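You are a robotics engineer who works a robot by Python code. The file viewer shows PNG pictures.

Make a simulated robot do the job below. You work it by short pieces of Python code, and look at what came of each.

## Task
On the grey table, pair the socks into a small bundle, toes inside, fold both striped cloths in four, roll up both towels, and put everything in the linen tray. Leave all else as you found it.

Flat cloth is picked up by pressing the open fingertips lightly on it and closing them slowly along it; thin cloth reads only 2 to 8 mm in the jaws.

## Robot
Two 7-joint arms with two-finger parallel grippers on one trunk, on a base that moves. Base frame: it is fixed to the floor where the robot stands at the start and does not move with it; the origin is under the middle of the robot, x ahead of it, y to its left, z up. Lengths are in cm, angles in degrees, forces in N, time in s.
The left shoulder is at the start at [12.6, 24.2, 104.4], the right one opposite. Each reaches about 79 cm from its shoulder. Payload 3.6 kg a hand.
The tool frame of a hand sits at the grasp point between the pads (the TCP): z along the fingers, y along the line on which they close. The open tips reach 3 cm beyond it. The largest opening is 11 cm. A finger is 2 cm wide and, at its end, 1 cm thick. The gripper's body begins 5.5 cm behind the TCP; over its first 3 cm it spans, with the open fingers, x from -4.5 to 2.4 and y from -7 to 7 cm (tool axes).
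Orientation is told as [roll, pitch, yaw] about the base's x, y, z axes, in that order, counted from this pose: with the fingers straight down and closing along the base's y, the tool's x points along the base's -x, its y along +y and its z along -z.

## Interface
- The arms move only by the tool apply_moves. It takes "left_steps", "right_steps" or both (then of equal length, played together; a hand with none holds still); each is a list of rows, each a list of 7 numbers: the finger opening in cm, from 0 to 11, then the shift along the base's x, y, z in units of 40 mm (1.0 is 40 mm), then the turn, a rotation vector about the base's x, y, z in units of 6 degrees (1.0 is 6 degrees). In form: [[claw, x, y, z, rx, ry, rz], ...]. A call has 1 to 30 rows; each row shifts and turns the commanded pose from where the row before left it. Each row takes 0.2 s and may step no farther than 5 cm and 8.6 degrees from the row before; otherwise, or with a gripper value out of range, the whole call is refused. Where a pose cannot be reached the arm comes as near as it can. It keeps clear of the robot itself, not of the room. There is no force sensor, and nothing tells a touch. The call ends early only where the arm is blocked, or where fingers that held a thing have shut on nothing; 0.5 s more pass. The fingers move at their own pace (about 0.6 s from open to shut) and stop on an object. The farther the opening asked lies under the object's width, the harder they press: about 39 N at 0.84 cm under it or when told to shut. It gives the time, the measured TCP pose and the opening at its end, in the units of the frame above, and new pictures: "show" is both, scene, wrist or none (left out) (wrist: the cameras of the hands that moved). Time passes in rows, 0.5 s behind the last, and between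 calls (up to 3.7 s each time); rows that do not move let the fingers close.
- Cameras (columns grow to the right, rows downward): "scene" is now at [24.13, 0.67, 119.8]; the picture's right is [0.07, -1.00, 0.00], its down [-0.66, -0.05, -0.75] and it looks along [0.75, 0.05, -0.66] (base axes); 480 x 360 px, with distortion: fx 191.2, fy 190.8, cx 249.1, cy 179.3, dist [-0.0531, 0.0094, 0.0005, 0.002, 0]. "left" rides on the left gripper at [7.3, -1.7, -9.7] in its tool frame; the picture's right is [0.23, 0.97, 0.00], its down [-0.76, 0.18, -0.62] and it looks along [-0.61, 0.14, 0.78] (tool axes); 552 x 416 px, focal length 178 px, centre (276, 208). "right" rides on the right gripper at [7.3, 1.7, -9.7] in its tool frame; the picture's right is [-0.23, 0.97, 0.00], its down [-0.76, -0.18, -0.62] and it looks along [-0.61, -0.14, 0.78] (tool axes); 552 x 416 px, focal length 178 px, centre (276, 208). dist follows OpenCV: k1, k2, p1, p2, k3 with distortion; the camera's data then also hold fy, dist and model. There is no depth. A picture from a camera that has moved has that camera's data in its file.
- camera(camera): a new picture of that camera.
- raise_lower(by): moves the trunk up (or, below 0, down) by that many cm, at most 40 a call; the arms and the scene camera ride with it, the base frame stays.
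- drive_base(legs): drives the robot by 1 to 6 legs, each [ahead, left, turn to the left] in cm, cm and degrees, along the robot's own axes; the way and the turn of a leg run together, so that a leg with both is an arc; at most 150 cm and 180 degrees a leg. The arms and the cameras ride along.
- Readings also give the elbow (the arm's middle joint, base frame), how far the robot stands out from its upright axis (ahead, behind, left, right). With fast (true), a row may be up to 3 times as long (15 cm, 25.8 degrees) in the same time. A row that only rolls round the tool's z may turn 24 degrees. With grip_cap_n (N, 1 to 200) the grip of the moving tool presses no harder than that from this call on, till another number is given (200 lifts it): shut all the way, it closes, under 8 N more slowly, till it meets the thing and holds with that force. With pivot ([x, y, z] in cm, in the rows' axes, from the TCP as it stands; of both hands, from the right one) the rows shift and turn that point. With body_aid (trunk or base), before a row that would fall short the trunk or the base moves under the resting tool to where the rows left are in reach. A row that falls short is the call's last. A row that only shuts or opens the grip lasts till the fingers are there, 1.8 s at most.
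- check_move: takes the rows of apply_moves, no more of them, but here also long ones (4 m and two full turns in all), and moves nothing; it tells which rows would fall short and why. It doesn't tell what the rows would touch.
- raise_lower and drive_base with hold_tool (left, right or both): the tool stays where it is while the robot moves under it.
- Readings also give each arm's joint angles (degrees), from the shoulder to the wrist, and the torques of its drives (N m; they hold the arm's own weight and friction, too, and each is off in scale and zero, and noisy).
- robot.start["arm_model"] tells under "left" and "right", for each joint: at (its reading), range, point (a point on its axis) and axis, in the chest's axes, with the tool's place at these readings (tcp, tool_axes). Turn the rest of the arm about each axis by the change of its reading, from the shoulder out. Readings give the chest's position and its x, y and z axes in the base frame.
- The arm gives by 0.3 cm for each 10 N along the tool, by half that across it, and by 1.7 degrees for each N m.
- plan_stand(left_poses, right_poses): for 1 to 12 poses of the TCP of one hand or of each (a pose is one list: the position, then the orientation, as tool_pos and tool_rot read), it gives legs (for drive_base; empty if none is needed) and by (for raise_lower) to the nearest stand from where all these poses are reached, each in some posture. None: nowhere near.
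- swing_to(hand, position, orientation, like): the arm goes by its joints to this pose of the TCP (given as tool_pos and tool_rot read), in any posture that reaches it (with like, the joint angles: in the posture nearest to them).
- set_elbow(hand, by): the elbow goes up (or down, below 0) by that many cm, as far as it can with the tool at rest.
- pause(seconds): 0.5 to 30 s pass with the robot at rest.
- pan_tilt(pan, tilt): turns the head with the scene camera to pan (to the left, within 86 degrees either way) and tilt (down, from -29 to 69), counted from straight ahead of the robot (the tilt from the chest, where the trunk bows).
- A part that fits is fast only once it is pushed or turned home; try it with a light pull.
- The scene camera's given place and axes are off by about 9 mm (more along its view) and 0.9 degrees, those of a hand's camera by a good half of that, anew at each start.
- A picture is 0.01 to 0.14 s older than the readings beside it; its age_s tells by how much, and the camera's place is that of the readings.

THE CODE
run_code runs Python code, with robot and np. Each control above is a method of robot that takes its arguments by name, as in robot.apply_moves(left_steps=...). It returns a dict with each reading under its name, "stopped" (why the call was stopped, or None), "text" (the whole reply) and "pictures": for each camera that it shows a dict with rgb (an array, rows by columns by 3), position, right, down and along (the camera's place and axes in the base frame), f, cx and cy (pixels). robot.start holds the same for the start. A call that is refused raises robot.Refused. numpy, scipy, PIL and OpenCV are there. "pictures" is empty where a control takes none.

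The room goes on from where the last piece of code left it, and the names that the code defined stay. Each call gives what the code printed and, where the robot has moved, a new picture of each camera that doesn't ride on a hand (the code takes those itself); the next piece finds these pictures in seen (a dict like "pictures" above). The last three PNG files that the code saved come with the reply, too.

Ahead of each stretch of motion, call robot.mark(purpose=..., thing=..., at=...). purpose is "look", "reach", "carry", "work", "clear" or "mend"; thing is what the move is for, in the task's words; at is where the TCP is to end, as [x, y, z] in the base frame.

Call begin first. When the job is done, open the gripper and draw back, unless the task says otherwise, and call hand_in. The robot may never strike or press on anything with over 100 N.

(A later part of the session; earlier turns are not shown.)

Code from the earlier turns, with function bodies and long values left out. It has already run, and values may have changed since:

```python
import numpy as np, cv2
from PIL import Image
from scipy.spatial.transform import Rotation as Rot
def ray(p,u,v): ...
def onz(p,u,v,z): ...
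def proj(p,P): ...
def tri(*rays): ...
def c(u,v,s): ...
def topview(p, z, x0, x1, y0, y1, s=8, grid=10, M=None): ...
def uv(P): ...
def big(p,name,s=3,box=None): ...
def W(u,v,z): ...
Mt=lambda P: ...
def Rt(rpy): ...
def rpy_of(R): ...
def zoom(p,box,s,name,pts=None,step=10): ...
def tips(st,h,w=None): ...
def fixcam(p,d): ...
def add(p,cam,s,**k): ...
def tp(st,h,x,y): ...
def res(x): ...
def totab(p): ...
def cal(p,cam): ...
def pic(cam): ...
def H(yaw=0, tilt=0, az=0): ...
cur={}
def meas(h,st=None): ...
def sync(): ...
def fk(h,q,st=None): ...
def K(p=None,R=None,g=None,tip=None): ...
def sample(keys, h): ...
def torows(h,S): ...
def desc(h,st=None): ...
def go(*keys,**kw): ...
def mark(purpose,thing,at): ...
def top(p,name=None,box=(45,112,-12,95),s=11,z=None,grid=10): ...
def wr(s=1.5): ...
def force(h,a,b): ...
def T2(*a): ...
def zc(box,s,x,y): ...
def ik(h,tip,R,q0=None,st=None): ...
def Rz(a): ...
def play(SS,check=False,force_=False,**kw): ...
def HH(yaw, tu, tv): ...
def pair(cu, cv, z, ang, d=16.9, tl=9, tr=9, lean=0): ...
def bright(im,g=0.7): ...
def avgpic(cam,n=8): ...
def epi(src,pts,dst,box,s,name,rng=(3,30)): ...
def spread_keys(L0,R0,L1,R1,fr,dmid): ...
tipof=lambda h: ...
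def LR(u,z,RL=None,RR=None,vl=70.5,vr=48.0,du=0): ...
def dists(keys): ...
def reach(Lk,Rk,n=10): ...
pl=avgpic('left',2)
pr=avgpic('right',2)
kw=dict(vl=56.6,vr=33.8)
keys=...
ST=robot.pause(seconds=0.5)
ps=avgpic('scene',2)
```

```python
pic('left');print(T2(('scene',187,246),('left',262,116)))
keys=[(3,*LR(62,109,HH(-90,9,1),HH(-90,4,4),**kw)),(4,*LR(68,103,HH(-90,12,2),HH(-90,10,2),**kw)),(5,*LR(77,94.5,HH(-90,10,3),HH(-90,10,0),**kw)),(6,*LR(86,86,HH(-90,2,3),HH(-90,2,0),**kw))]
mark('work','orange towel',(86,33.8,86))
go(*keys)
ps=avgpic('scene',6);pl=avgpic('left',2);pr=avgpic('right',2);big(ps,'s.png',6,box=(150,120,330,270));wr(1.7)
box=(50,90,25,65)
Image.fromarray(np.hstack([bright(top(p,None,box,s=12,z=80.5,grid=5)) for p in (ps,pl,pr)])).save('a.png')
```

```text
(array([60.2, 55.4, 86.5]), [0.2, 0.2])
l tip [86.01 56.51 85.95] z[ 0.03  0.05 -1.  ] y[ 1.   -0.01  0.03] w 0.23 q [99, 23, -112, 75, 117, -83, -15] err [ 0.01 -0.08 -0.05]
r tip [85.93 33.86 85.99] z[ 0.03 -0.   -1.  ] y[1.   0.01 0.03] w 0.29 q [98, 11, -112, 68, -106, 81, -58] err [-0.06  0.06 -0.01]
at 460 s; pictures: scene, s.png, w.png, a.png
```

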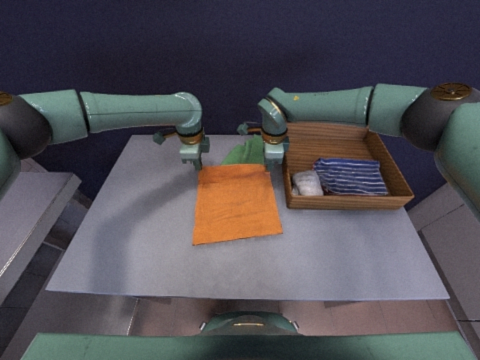

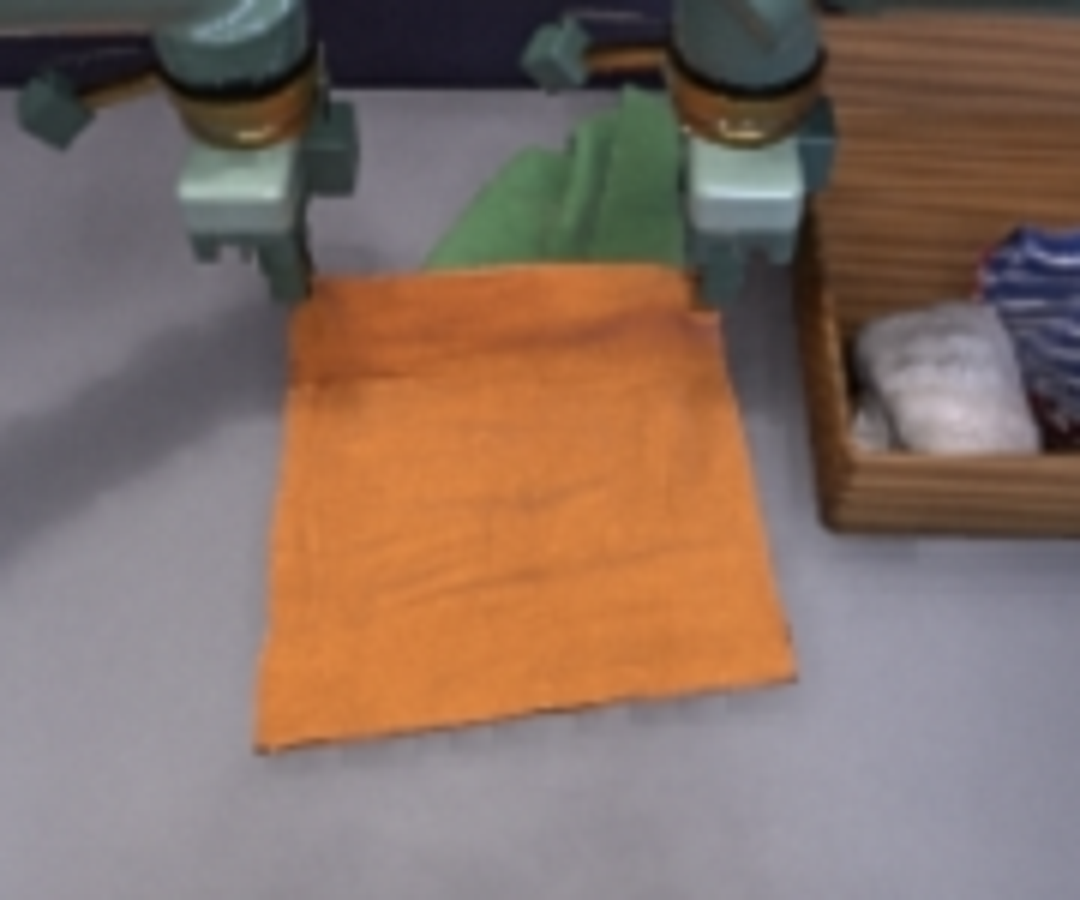

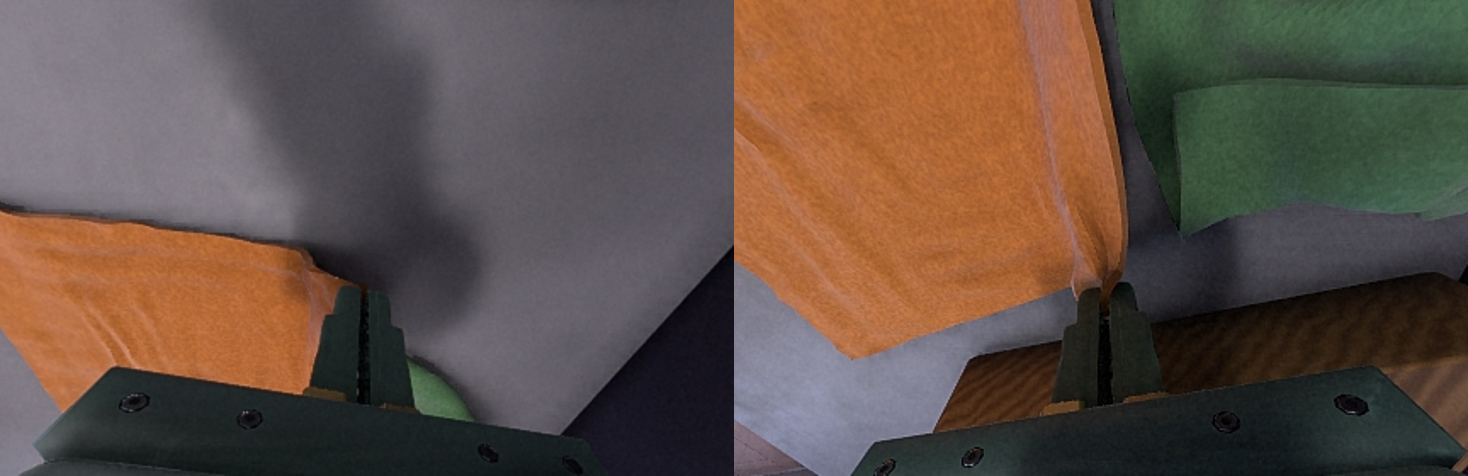

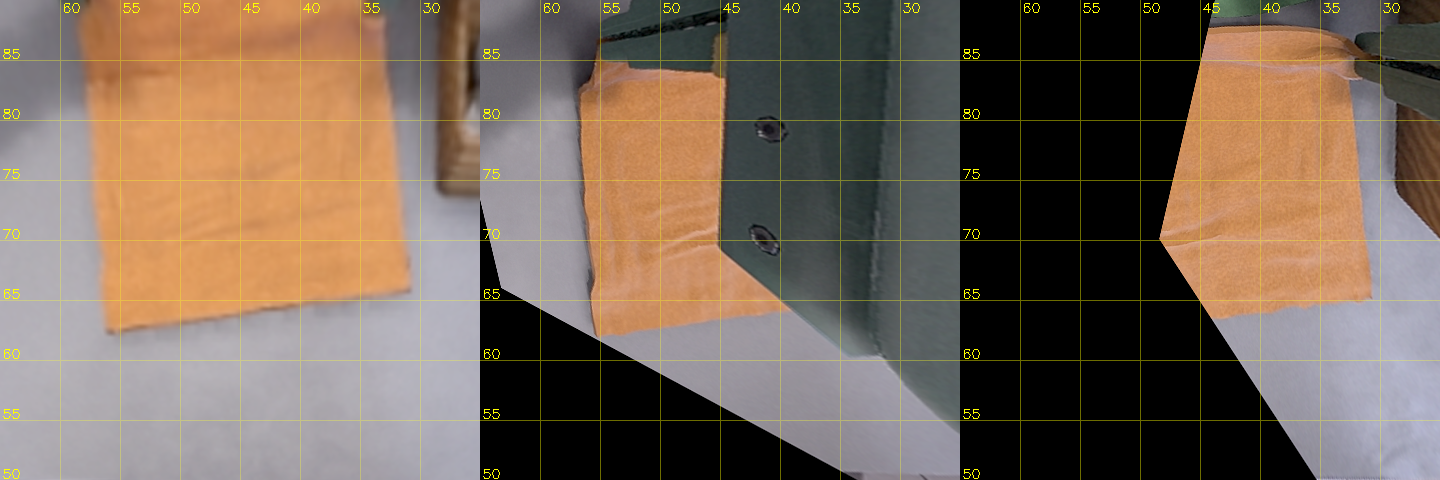

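```python
def RH(lean,side,ang=96):
    # closing across the roll (axis at azimuth ang); side: lean along the axis (+ = toward ang); lean: + = fingers point away from me
    e=np.array([np.cos(np.radians(ang)),np.sin(np.radians(ang)),0])
    return Rot.from_rotvec(-e*np.radians(lean)).as_matrix()@H(ang-180,side,ang)
keys=[(4,K(tip=(83.2,56.7,85.2),R=RH(25,1,93)),K(tip=(85.6,34,84.6),R=RH(25,-5,93))),(5,K(tip=(80.6,56.8,82),R=RH(49,-3)),K(tip=(84.3,34.2,82),R=RH(49,-11)))]
go(*keys,check=True)
mark('work','orange towel',(84.3,34.2,82))
go(*keys)
ps=avgpic('scene',6);pl=avgpic('left',2);pr=avgpic('right',2);big(ps,'s.png',6,box=(150,120,330,270));wr(1.7)
```

```text
rows 9 max step 1.2 cm 5.9 deg every row is in reach
l tip [80.61 56.72 81.96] z[ 0.75  0.03 -0.66] y[0.65 0.07 0.75] w 0.23 q [87, 35, -123, 116, 35, -88, 53] err [ 0.01 -0.08 -0.04]
r tip [84.26 34.21 81.96] z[ 0.75 -0.11 -0.65] y[0.66 0.07 0.75] w 0.29 q [106, -5, -146, 98, -164, 77, 24] err [-0.03  0.01 -0.03]
at 462 s; pictures: scene, s.png, w.png
```

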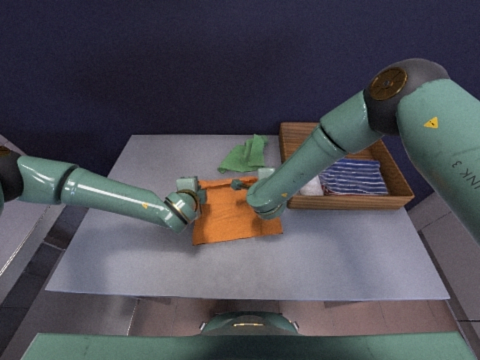

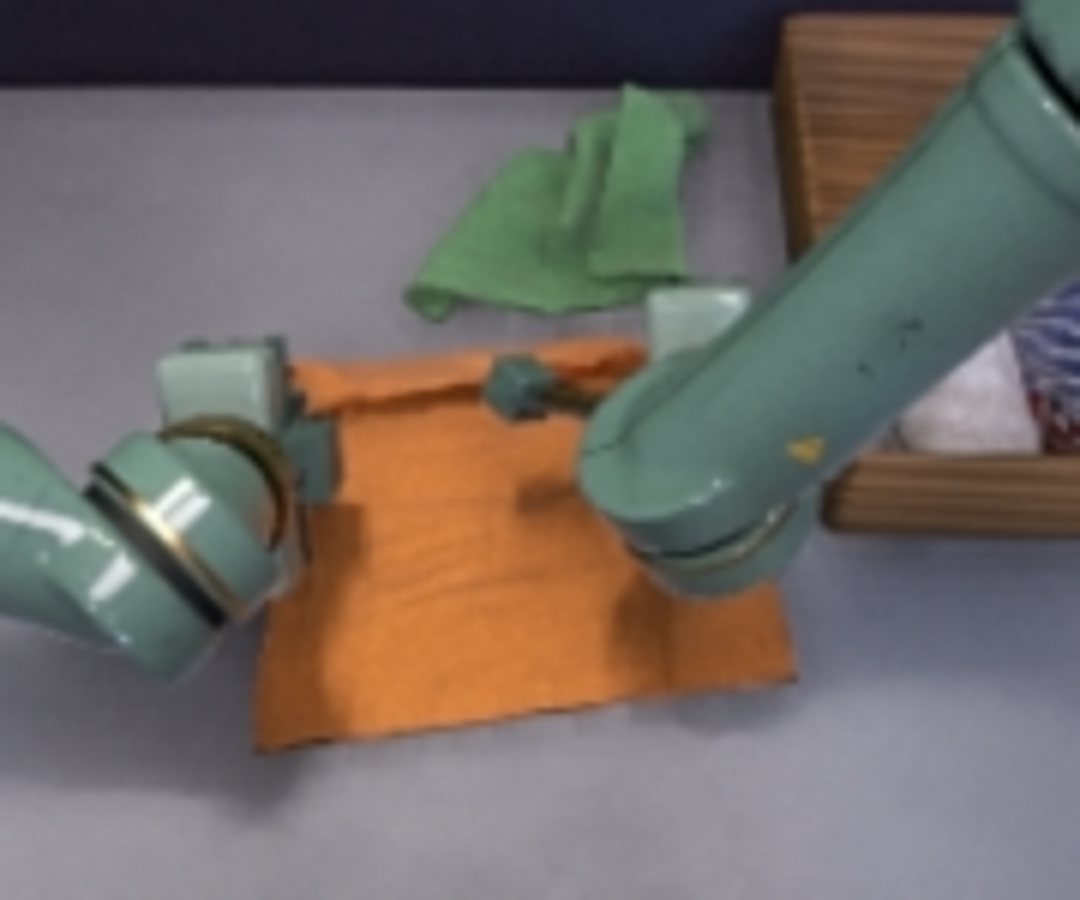

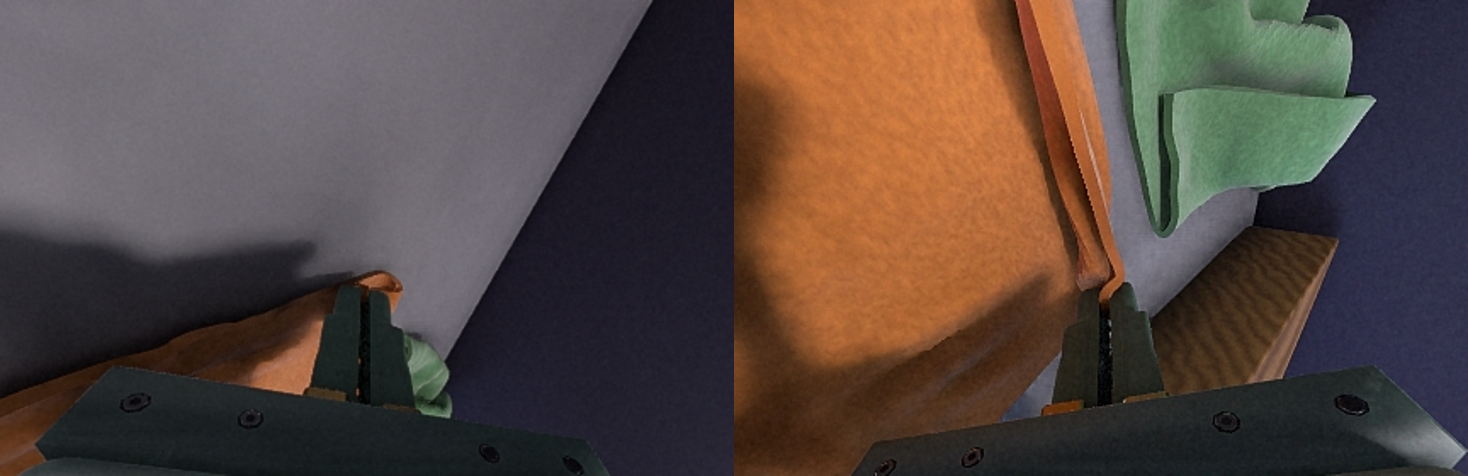

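```python
tl=tipof('left');zl=cur['left'][1][:,2]
mark('reach','orange towel',(82,53,86))
go((2,K(g=1.6),None),(3,K(tip=tl-3*zl+[0,.3,.5]),None),(8,K(tip=(82.5,52.5,86.5),R=RH(-12,-12),g=5.5),None))
ps=avgpic('scene',6);pl=avgpic('left',2);pr=avgpic('right',2);big(ps,'s.png',6,box=(150,120,330,270));wr(1.7)
```

```text
l tip [82.51 52.4  86.51] z[-0.19 -0.23 -0.96] y[ 0.97  0.1  -0.21] w 5.51 q [97, 24, -110, 71, 137, -82, -20] err [ 0.02 -0.11  0.01]
at 466 s; pictures: scene, s.png, w.png
```

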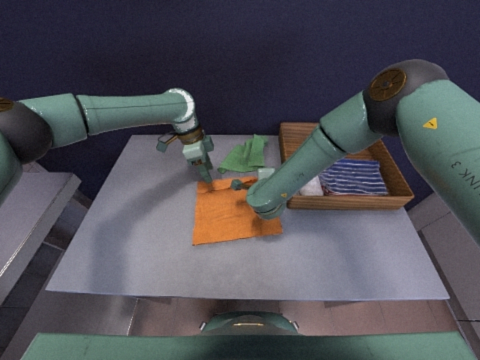

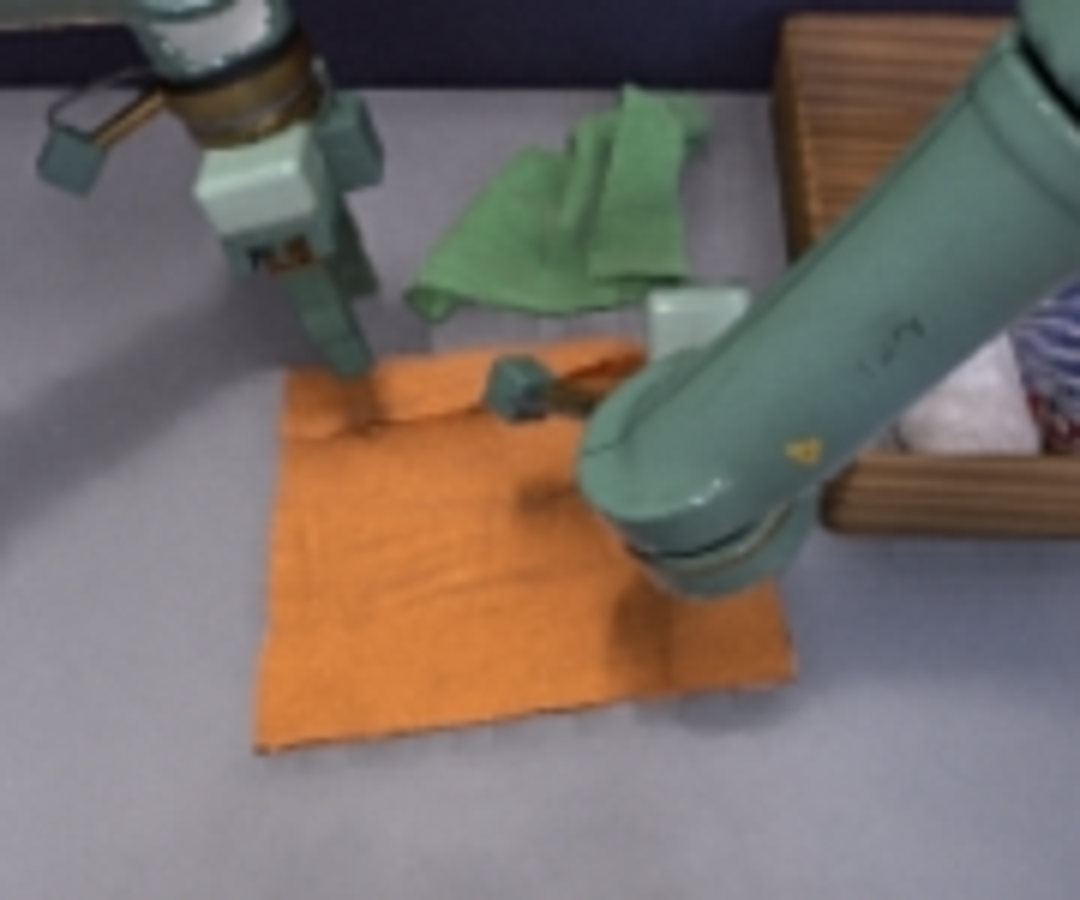

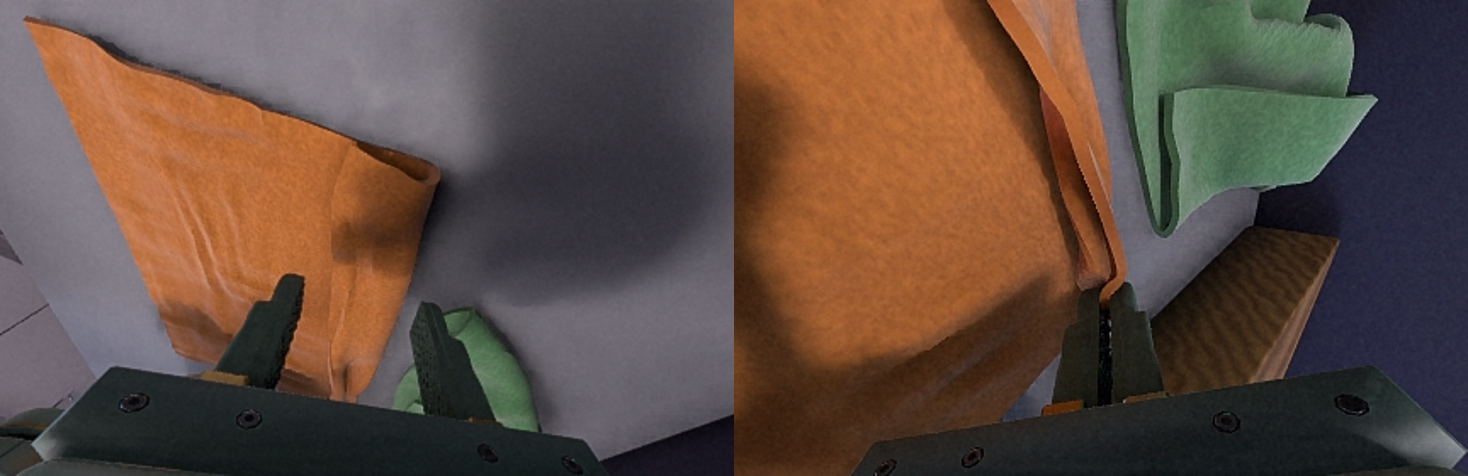

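```python
tr=tipof('right');zr=cur['right'][1][:,2]
mark('reach','orange towel',(84,37,86.5))
go((2,None,K(g=1.6)),(3,None,K(tip=tr-3.5*zr+[0,-.3,.3])),(8,None,K(tip=(84,36.5,86.5),R=RH(-12,5),g=5.5)))
ps=avgpic('scene',8);pl=avgpic('left',3);pr=avgpic('right',3);big(ps,'s.png',6,box=(150,120,330,270));wr(1.7)
box=(70,92,28,60)
Image.fromarray(np.hstack([bright(top(p,None,box,s=16,z=81,grid=2)) for p in (ps,pl,pr)])).save('a.png')
print(ST['right_elbow'],ST['left_elbow'])
```

```text
r tip [83.96 36.53 86.54] z[-0.22  0.07 -0.97] y[ 0.97  0.1  -0.21] w 5.45 q [99, 2, -120, 50, -83, 88, -81] err [-0.03  0.01  0.04]
[69.82, -3.38, 117.89] [85.2, 51.49, 117.19]
at 470 s; pictures: scene, s.png, w.png, a.png
```

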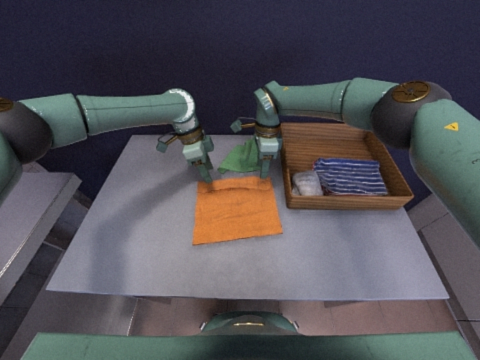

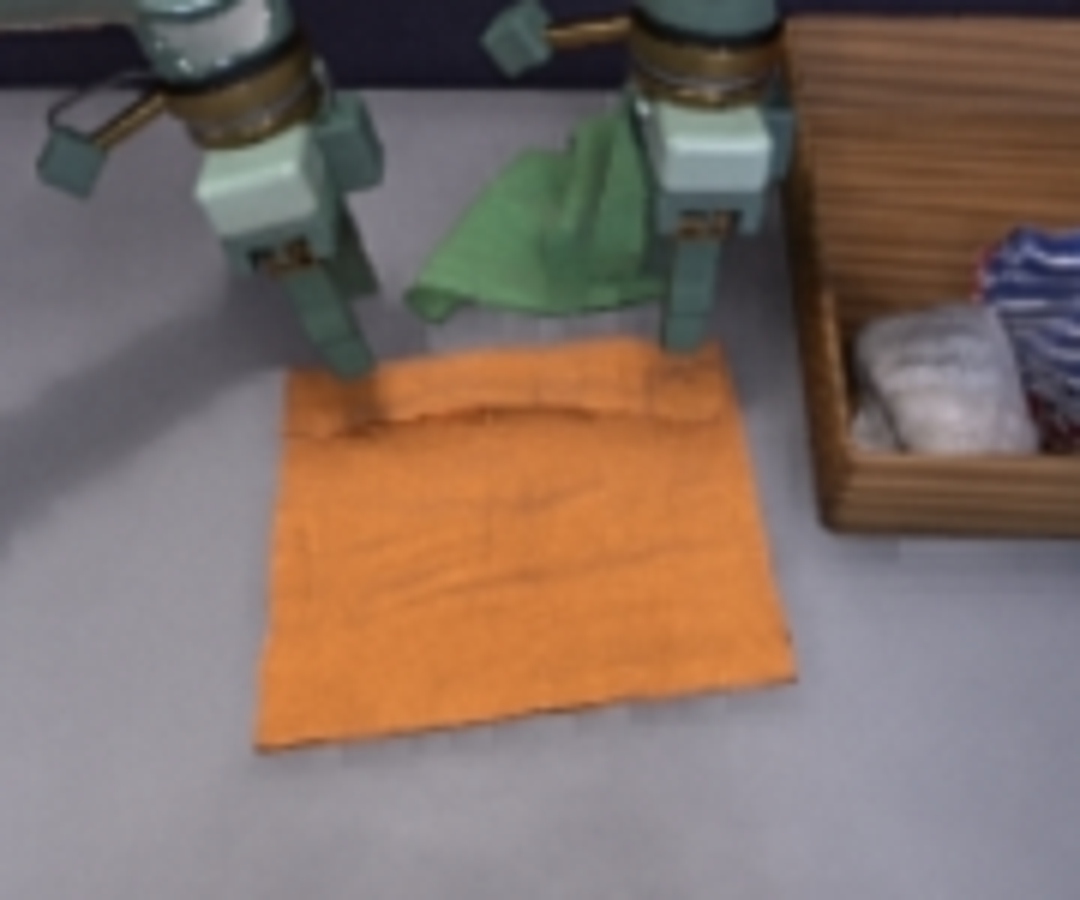

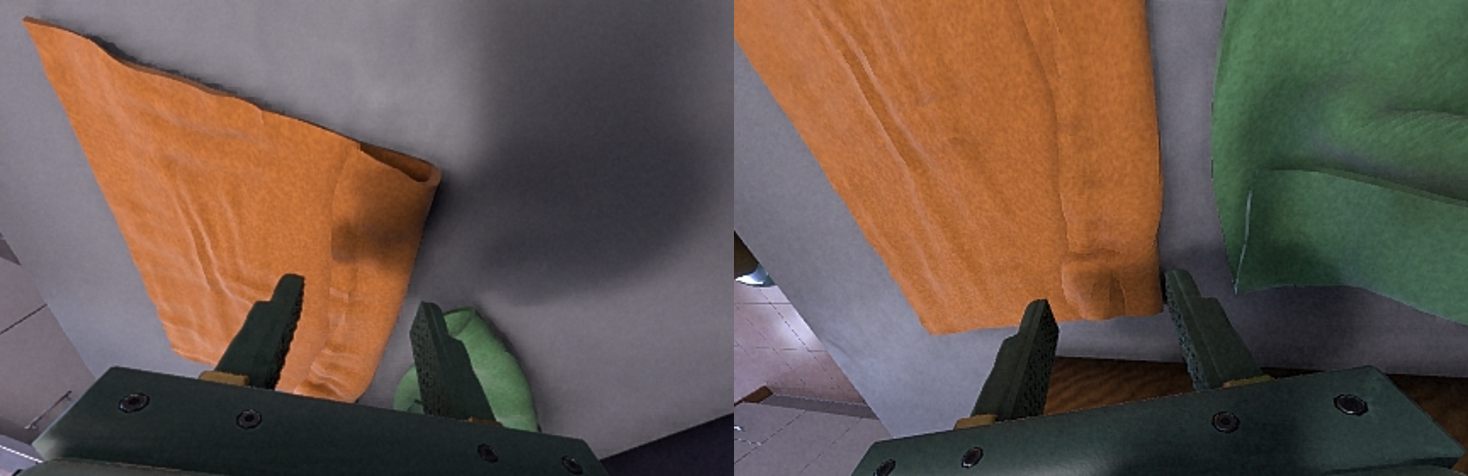

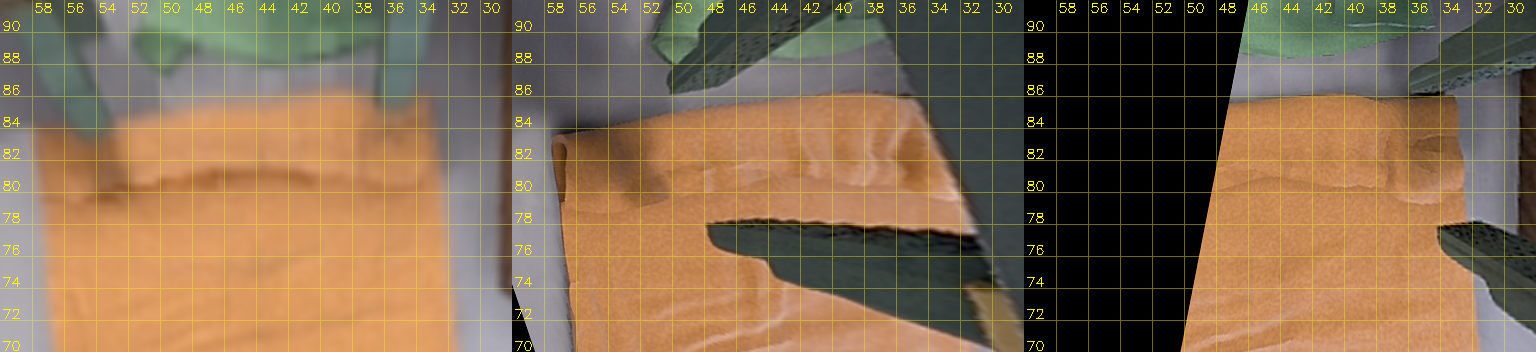

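```python
def RP(P0,du,z,ang=96):
    e1=np.array([np.cos(np.radians(ang-90)),np.sin(np.radians(ang-90))]);q=np.array(P0)+du*e1;return (q[0],q[1],z)
def stroke(PL,PR,spec,sl=-12,sr=5,ang=96,dzl=.15):
    return [(n,K(tip=RP(PL,du,z+dzl,ang),R=RH(lean,sl,ang),g=g),K(tip=RP(PR,du,z,ang),R=RH(lean,sr,ang),g=g)) for n,du,z,lean,g in spec]
PL=(84.3,52.6);PR=(86,38)
grab=stroke(PL,PR,[(4,-1.0,80.5,-6,4.6),(7,-2.4,80.5,-13,0),(1,-2.4,80.5,-13,0)])
flip=stroke(PL,PR,[(3,-3.4,83.8,3,0),(3,-5.5,84,24,0),(4,-6.8,82.4,45,0)])
go(*grab,*flip,check=True)
```

```text
rows 22 max step 2.1 cm 7.0 deg right hand would fall short: row 22 (row 22: joint 3, 5 at its end (1 is at the shoulder); short by 0.6 cm and 5.0 degrees; another posture of the arm reaches the last pose; with body_aid the robot looks for a place from which the rows are in reach)
at 470 s; pictures: scene
```

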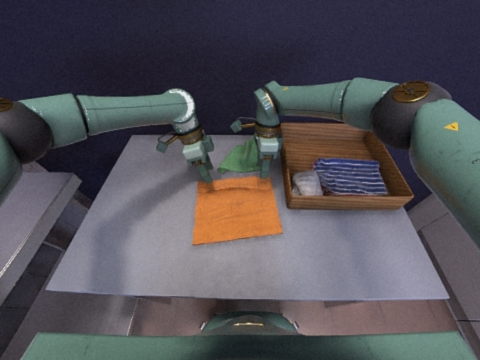

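```python
for sr in (5,15,25):
    for u,ln in ((79,45),(74,45),(74,35),(69,35),(69,25)):
        print(sr,u,ln,reach(K(tip=(u-1.5,52,82.4),R=RH(ln,-12)),K(tip=(u,37.3,82.4),R=RH(ln,sr)))[:110])
```

```text
5 79 45 right hand would fall short: row 10 (row 10: joint 3, 5 at its end (1 is at the shoulder); short by 0.7 cm and
5 74 45 right hand would fall short: row 9, 10 (row 9: joint 3, 5 at its end (1 is at the shoulder); short by 0.8 cm a
5 74 35 ok
5 69 35 right hand would fall short: row 10 (row 10: joint 3, 5 at its end (1 is at the shoulder); short by 0.7 cm and
5 69 25 ok
15 79 45 right hand would fall short: row 9, 10 (row 9: joint 5 at its end (1 is at the shoulder); short by 0.7 cm and 
15 74 45 right hand would fall short: row 8, 9, 10 (row 8: joint 5 at its end (1 is at the shoulder); short by 0.5 cm a
15 74 35 right hand would fall short: row 10 (row 10: joint 5 at its end (1 is at the shoulder); short by 0.9 cm and 5.
15 69 35 right hand would fall short: row 9, 10 (row 9: joint 5 at its end (1 is at the shoulder); short by 1.1 cm and 
15 69 25 ok
25 79 45 right hand would fall short: row 9, 10 (row 9: joint 5 at its end (1 is at the shoulder); short by 0.6 cm and 
25 74 45 right hand would fall short: row 8, 9, 10 (row 8: joint 5 at its end (1 is at the shoulder); short by 0.5 cm a
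25 74 35 right hand would fall short: row 10 (row 10: joint 5 at its end (1 is at the shoulder); short by 0.9 cm and 5.
25 69 35 right hand would fall short: row 9, 10 (row 9: joint 5 at its end (1 is at the shoulder); short by 1.2 cm and 
25 69 25 ok
at 470 s; pictures: scene
```

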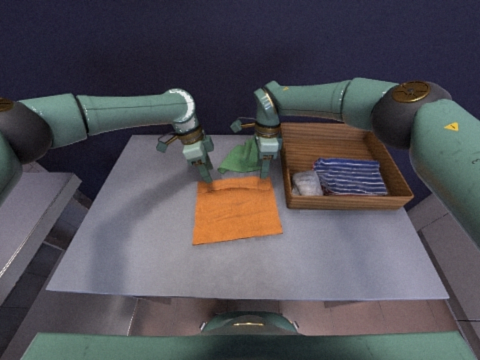

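```python
grab=stroke(PL,PR,[(4,-1.0,80.5,-6,4.6),(7,-2.4,80.5,-13,0),(1,-2.4,80.5,-13,0)],sr=2)
mark('reach','orange towel',RP(PR,-2.4,80.5))
go(*grab)
ps=avgpic('scene',4);big(ps,'s.png',6,box=(150,120,330,270));wr(1.7)
```

```text
l tip [82.04 52.14 81.15] z[-0.2  -0.24 -0.95] y[ 0.97  0.1  -0.23] w 0.52 q [90, 22, -109, 65, 134, -78, -24] err [ 0.13 -0.18  0.49]
r tip [83.56 37.89 80.73] z[-0.23  0.02 -0.97] y[ 0.97  0.1  -0.22] w 0.72 q [90, -7, -123, 36, -84, 90, -86] err [-0.05  0.12  0.23]
at 472 s; pictures: scene, s.png, w.png
```

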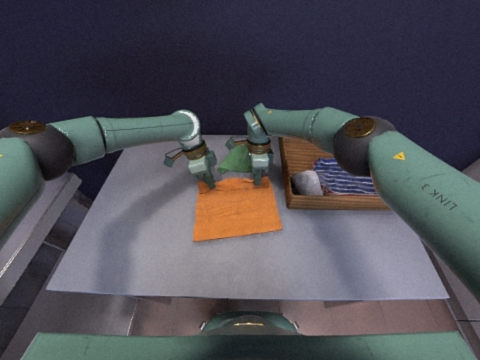

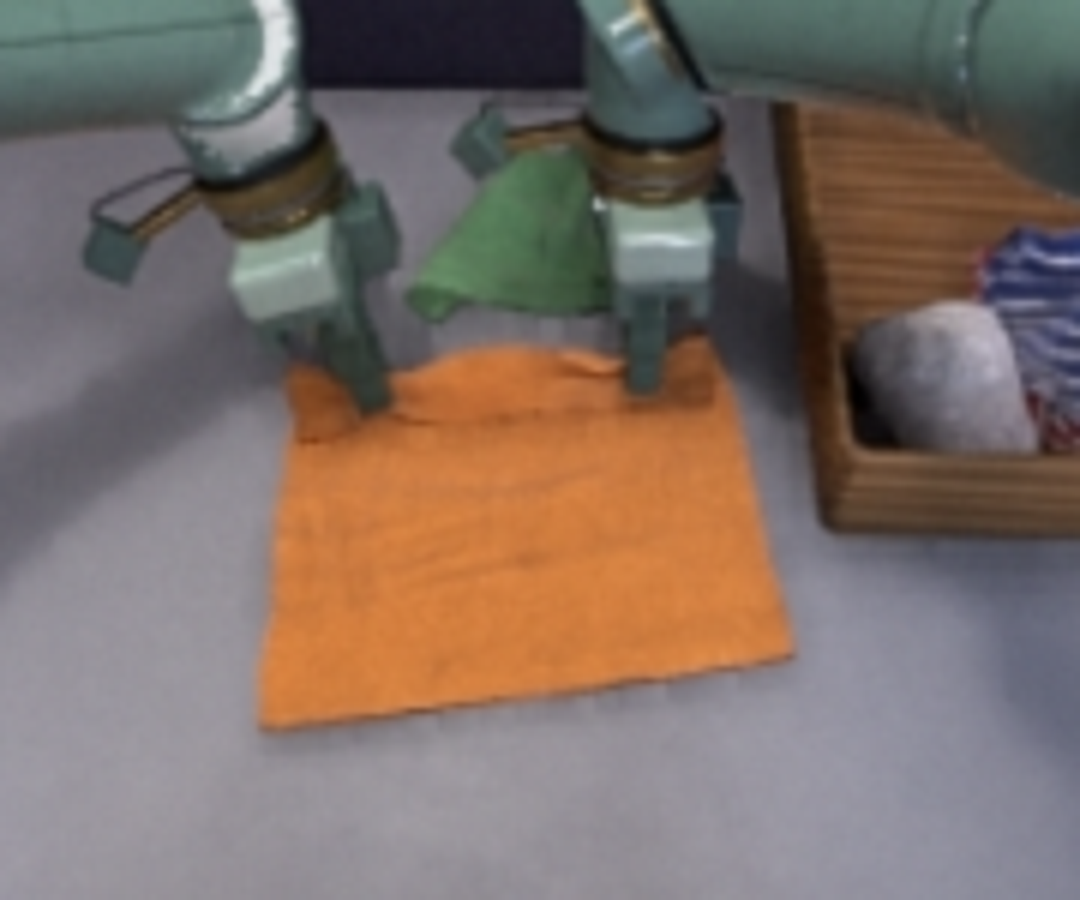

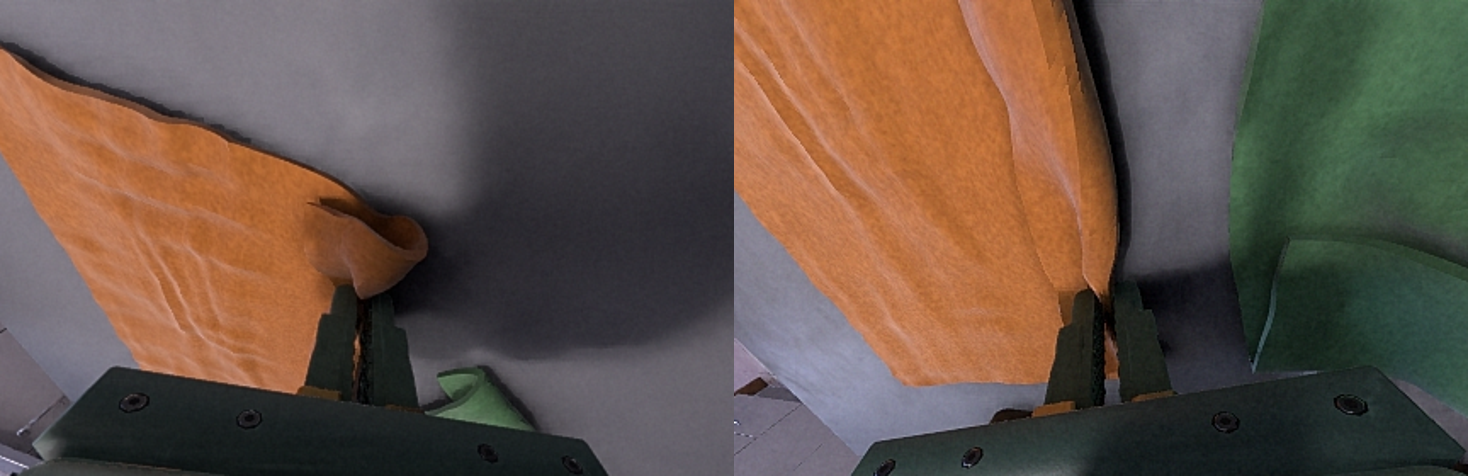

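```python
flip=stroke(PL,PR,[(3,-3.2,83.8,3,0),(3,-5.3,84.1,22,0),(4,-6.8,82.5,40,0)],sr=2)
mark('work','orange towel',RP(PR,-6.8,82.5))
go(*flip)
ps=avgpic('scene',4);big(ps,'s.png',6,box=(150,120,330,270));wr(1.7)
```

```text
l tip [77.5  51.88 82.65] z[ 0.65 -0.14 -0.75] y[0.76 0.08 0.64] w 0.46 q [90, 34, -122, 120, 39, -77, 49] err [-0.03 -0.01  0.  ]
r tip [79.13 37.42 82.48] z[ 0.64  0.11 -0.76] y[0.76 0.08 0.64] w 0.64 q [112, -2, -146, 109, -165, 63, 34] err [-0.11  0.12 -0.03]
at 475 s; pictures: scene, s.png, w.png
```

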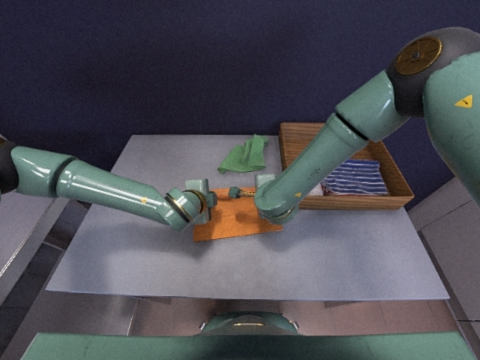

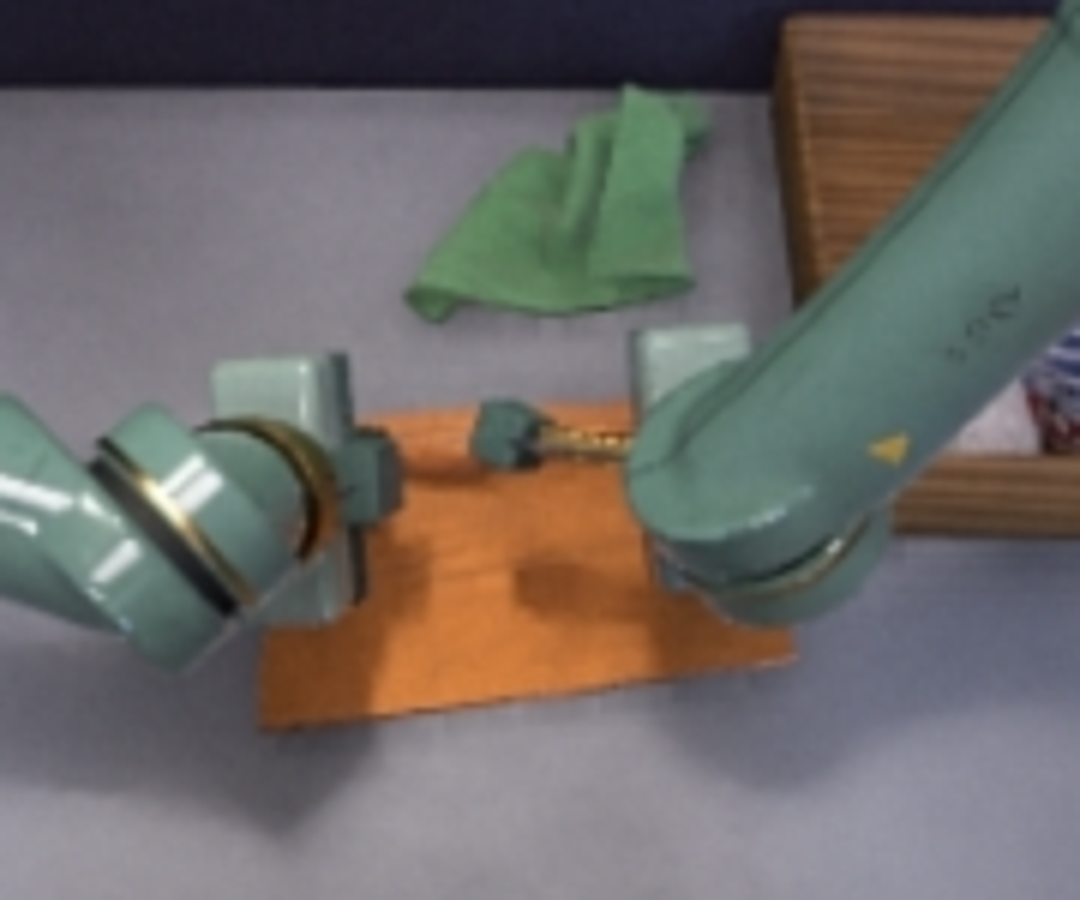

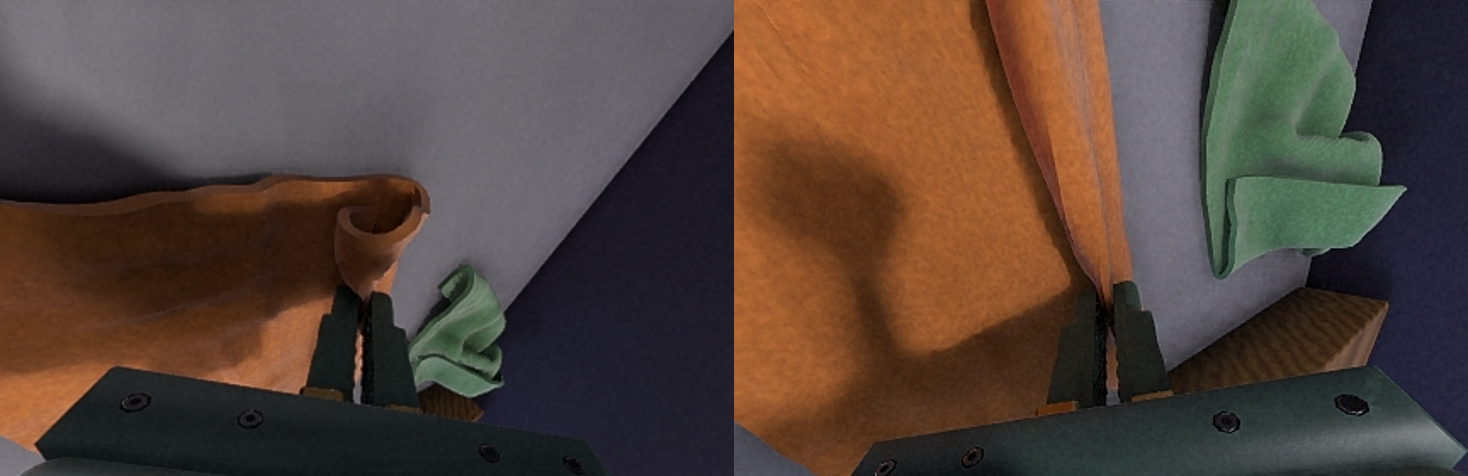

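```python
rel=stroke(PL,PR,[(2,-7.2,82.6,40,1.8),(3,-9.3,84.6,37,2.0),(3,-8.8,87,18,4),(4,-6.0,86.5,-8,5.6)],sr=2)
mark('reach','orange towel',RP(PR,-6,86.5))
go(*rel)
def look(box,z=81.5):
    global ps,pl,pr
    ps=avgpic('scene',8);pl=avgpic('left',3);pr=avgpic('right',3);big(ps,'s.png',6,box=(150,120,330,270));wr(1.7)
    Image.fromarray(np.hstack([bright(top(p,None,box,s=16,z=z,grid=2)) for p in (ps,pl,pr)])).save('a.png')
look((60,86,28,60))
```

```text
l tip [78.32 51.92 86.63] z[-0.12 -0.23 -0.97] y[ 0.99  0.1  -0.14] w 5.57 q [101, 30, -114, 90, 127, -71, -12] err [-0.01 -0.04 -0.03]
r tip [79.95 37.52 86.52] z[-0.15  0.02 -0.99] y[ 0.98  0.1  -0.15] w 5.57 q [106, 4, -125, 71, -82, 76, -63] err [-0.06  0.13  0.02]
at 478 s; pictures: scene, s.png, w.png, a.png
```

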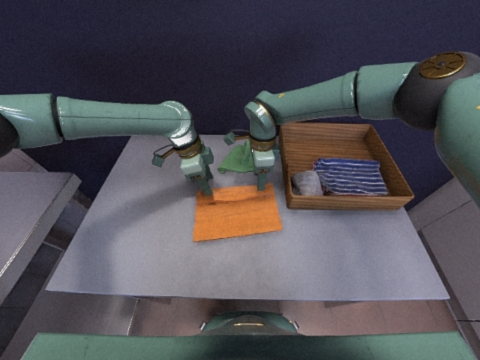

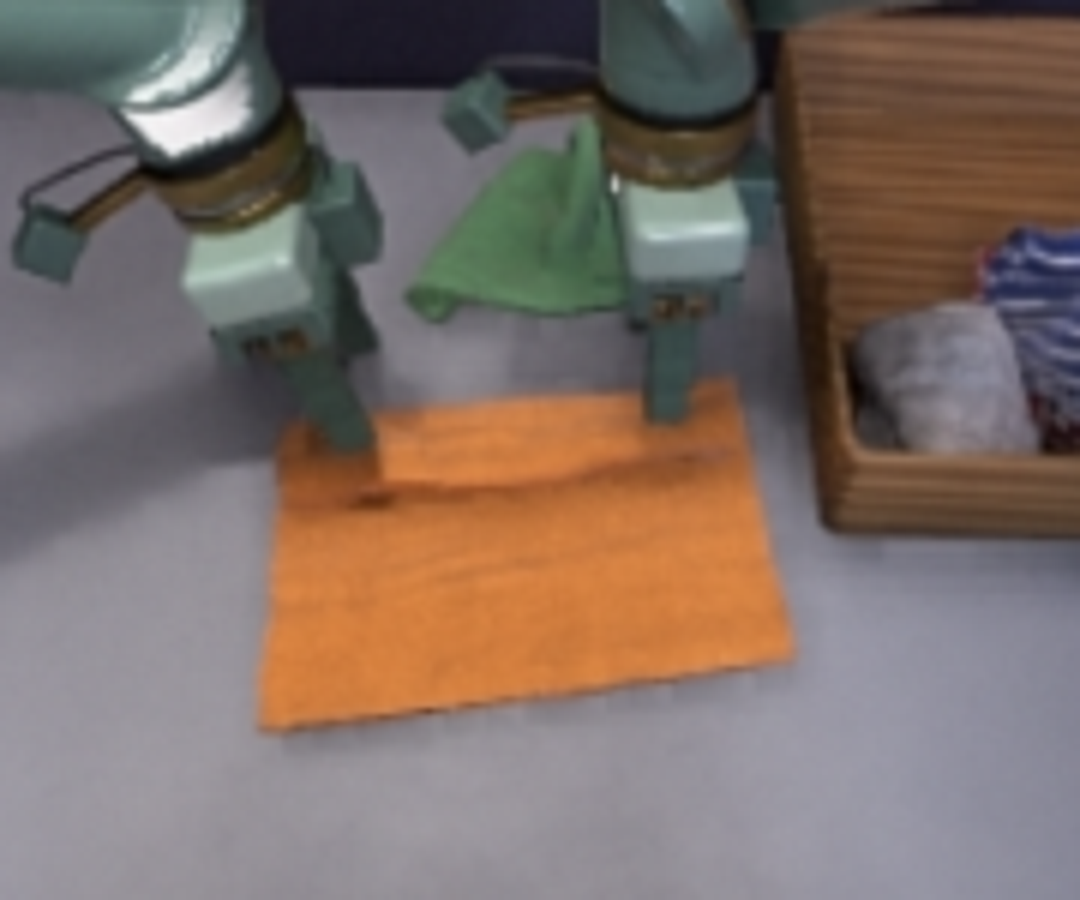

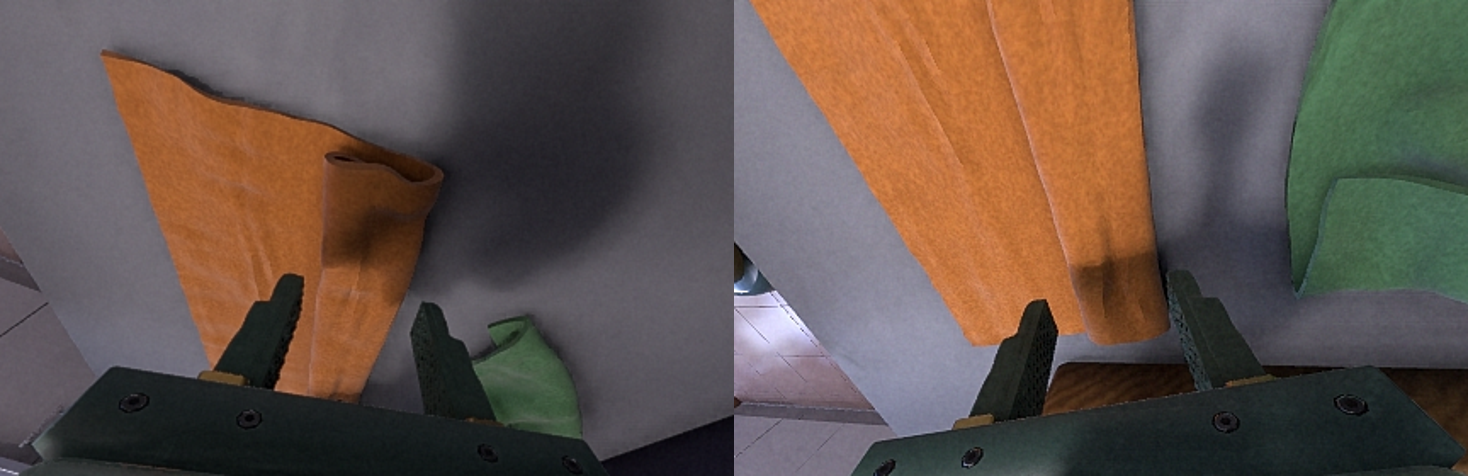

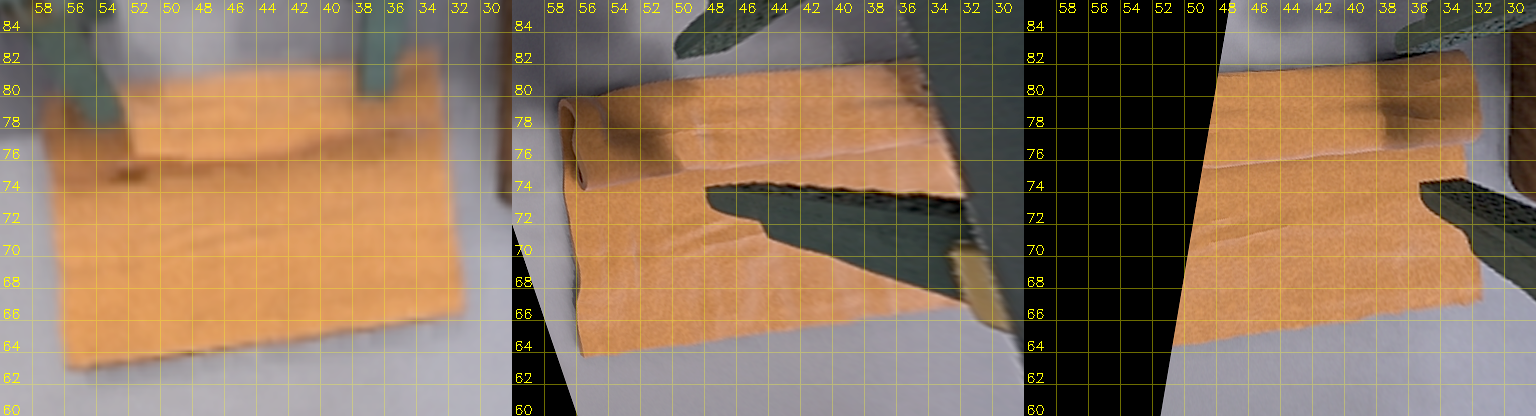

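```python
PL=(80.7,52.2);PR=(82.2,37.6)
grab=stroke(PL,PR,[(4,-1.15,80.95,-12,5.2),(7,-2.9,80.95,-20,0.9),(1,-2.9,80.95,-20,0.9)],sr=2)
flip=stroke(PL,PR,[(4,-4.2,84.2,0,.9),(3,-6.8,84.8,18,.9),(4,-9.1,83.0,34,.9)],sr=2)
go(*grab,*flip,check=True)
mark('reach','orange towel',RP(PR,-2.9,80.95))
go(*grab);wr(1.7);Image.open('w.png').save('w0.png')
mark('work','orange towel',RP(PR,-9.1,83))
go(*flip)
ps=avgpic('scene',4);big(ps,'s.png',6,box=(150,120,330,270));wr(1.7)
```

```text
rows 23 max step 1.9 cm 6.0 deg every row is in reach
l tip [77.88 51.86 81.22] z[-0.31 -0.24 -0.92] y[ 0.93  0.09 -0.34] w 0.99 q [90, 24, -111, 71, 139, -81, -21] err [ 0.07 -0.03  0.11]
r tip [79.25 37.42 81.  ] z[-0.35  0.   -0.94] y[ 0.93  0.1  -0.34] w 1.07 q [94, -4, -127, 47, -78, 90, -82] err [-0.06  0.11  0.05]
STOPPED stopped in row 4 (right hand): the held thing left the tool; the commanded pose is now the measured one
time: 481.6
left_tool_pos: [88.89, 26.56, 87.09]
left_tool_rot: [-1.6, -12.0, -101.4]
left_gripper_width: 0.93
left_joint angles: [101.0, 31.4, -118.0, 99.0, 110.7, -61.4, -3.4]
left_joint torques: [16.94, -0.67, 5.53, -1.14, -0.07, 0.12, 0.02]
left_elbow: [84.91, 55.7, 118.71]
right_tool_pos: [85.84, 11.58, 87.0]
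right_tool_rot: [-1.5, 2.1, -101.7]
right_gripper_width: 1.33
right_joint angles: [106.7, 7.3, -127.1, 83.5, -89.9, 64.0, -45.8]
right_joint torques: [18.58, 0.87, 4.86, -0.7, -0.09, -0.17, 0.01]
right_elbow: [68.81, -6.4, 121.62]
left joints allow a turn about the tool's z of: [170.0, -190.0]
right joints allow a turn about the tool's z of: [220.0, -120.0]
trunk travel left (down, up): [-30.4, 45.9]
robot x, y, heading: [39.8, 29.83, -17.4]
stands out: [56.0, 31.0, 46.0, 33.0]
chest position: [44.99, 28.18, 119.04]
chest axes: [[0.9439, -0.2965, -0.1452], [0.2996, 0.9541, -0.0001], [0.1386, -0.0434, 0.9894]]
head pan, tilt: [0.0, 52.0]
stopped in row 4 (right hand): the held thing left the tool; the commanded pose is now the measured one
l tip [76.59 51.7  84.16] z[-0.   -0.21 -0.98] y[ 0.99  0.1  -0.03] w 0.93 q [101, 31, -118, 99, 111, -61, -3] err [0. 0. 0.]
r tip [78.17 37.23 84.  ] z[-0.03  0.03 -1.  ] y[ 0.99  0.11 -0.03] w 1.33 q [107, 7, -127, 84, -90, 64, -46] err [0. 0. 0.]
at 482 s; pictures: scene, w0.png, s.png, w.png
```

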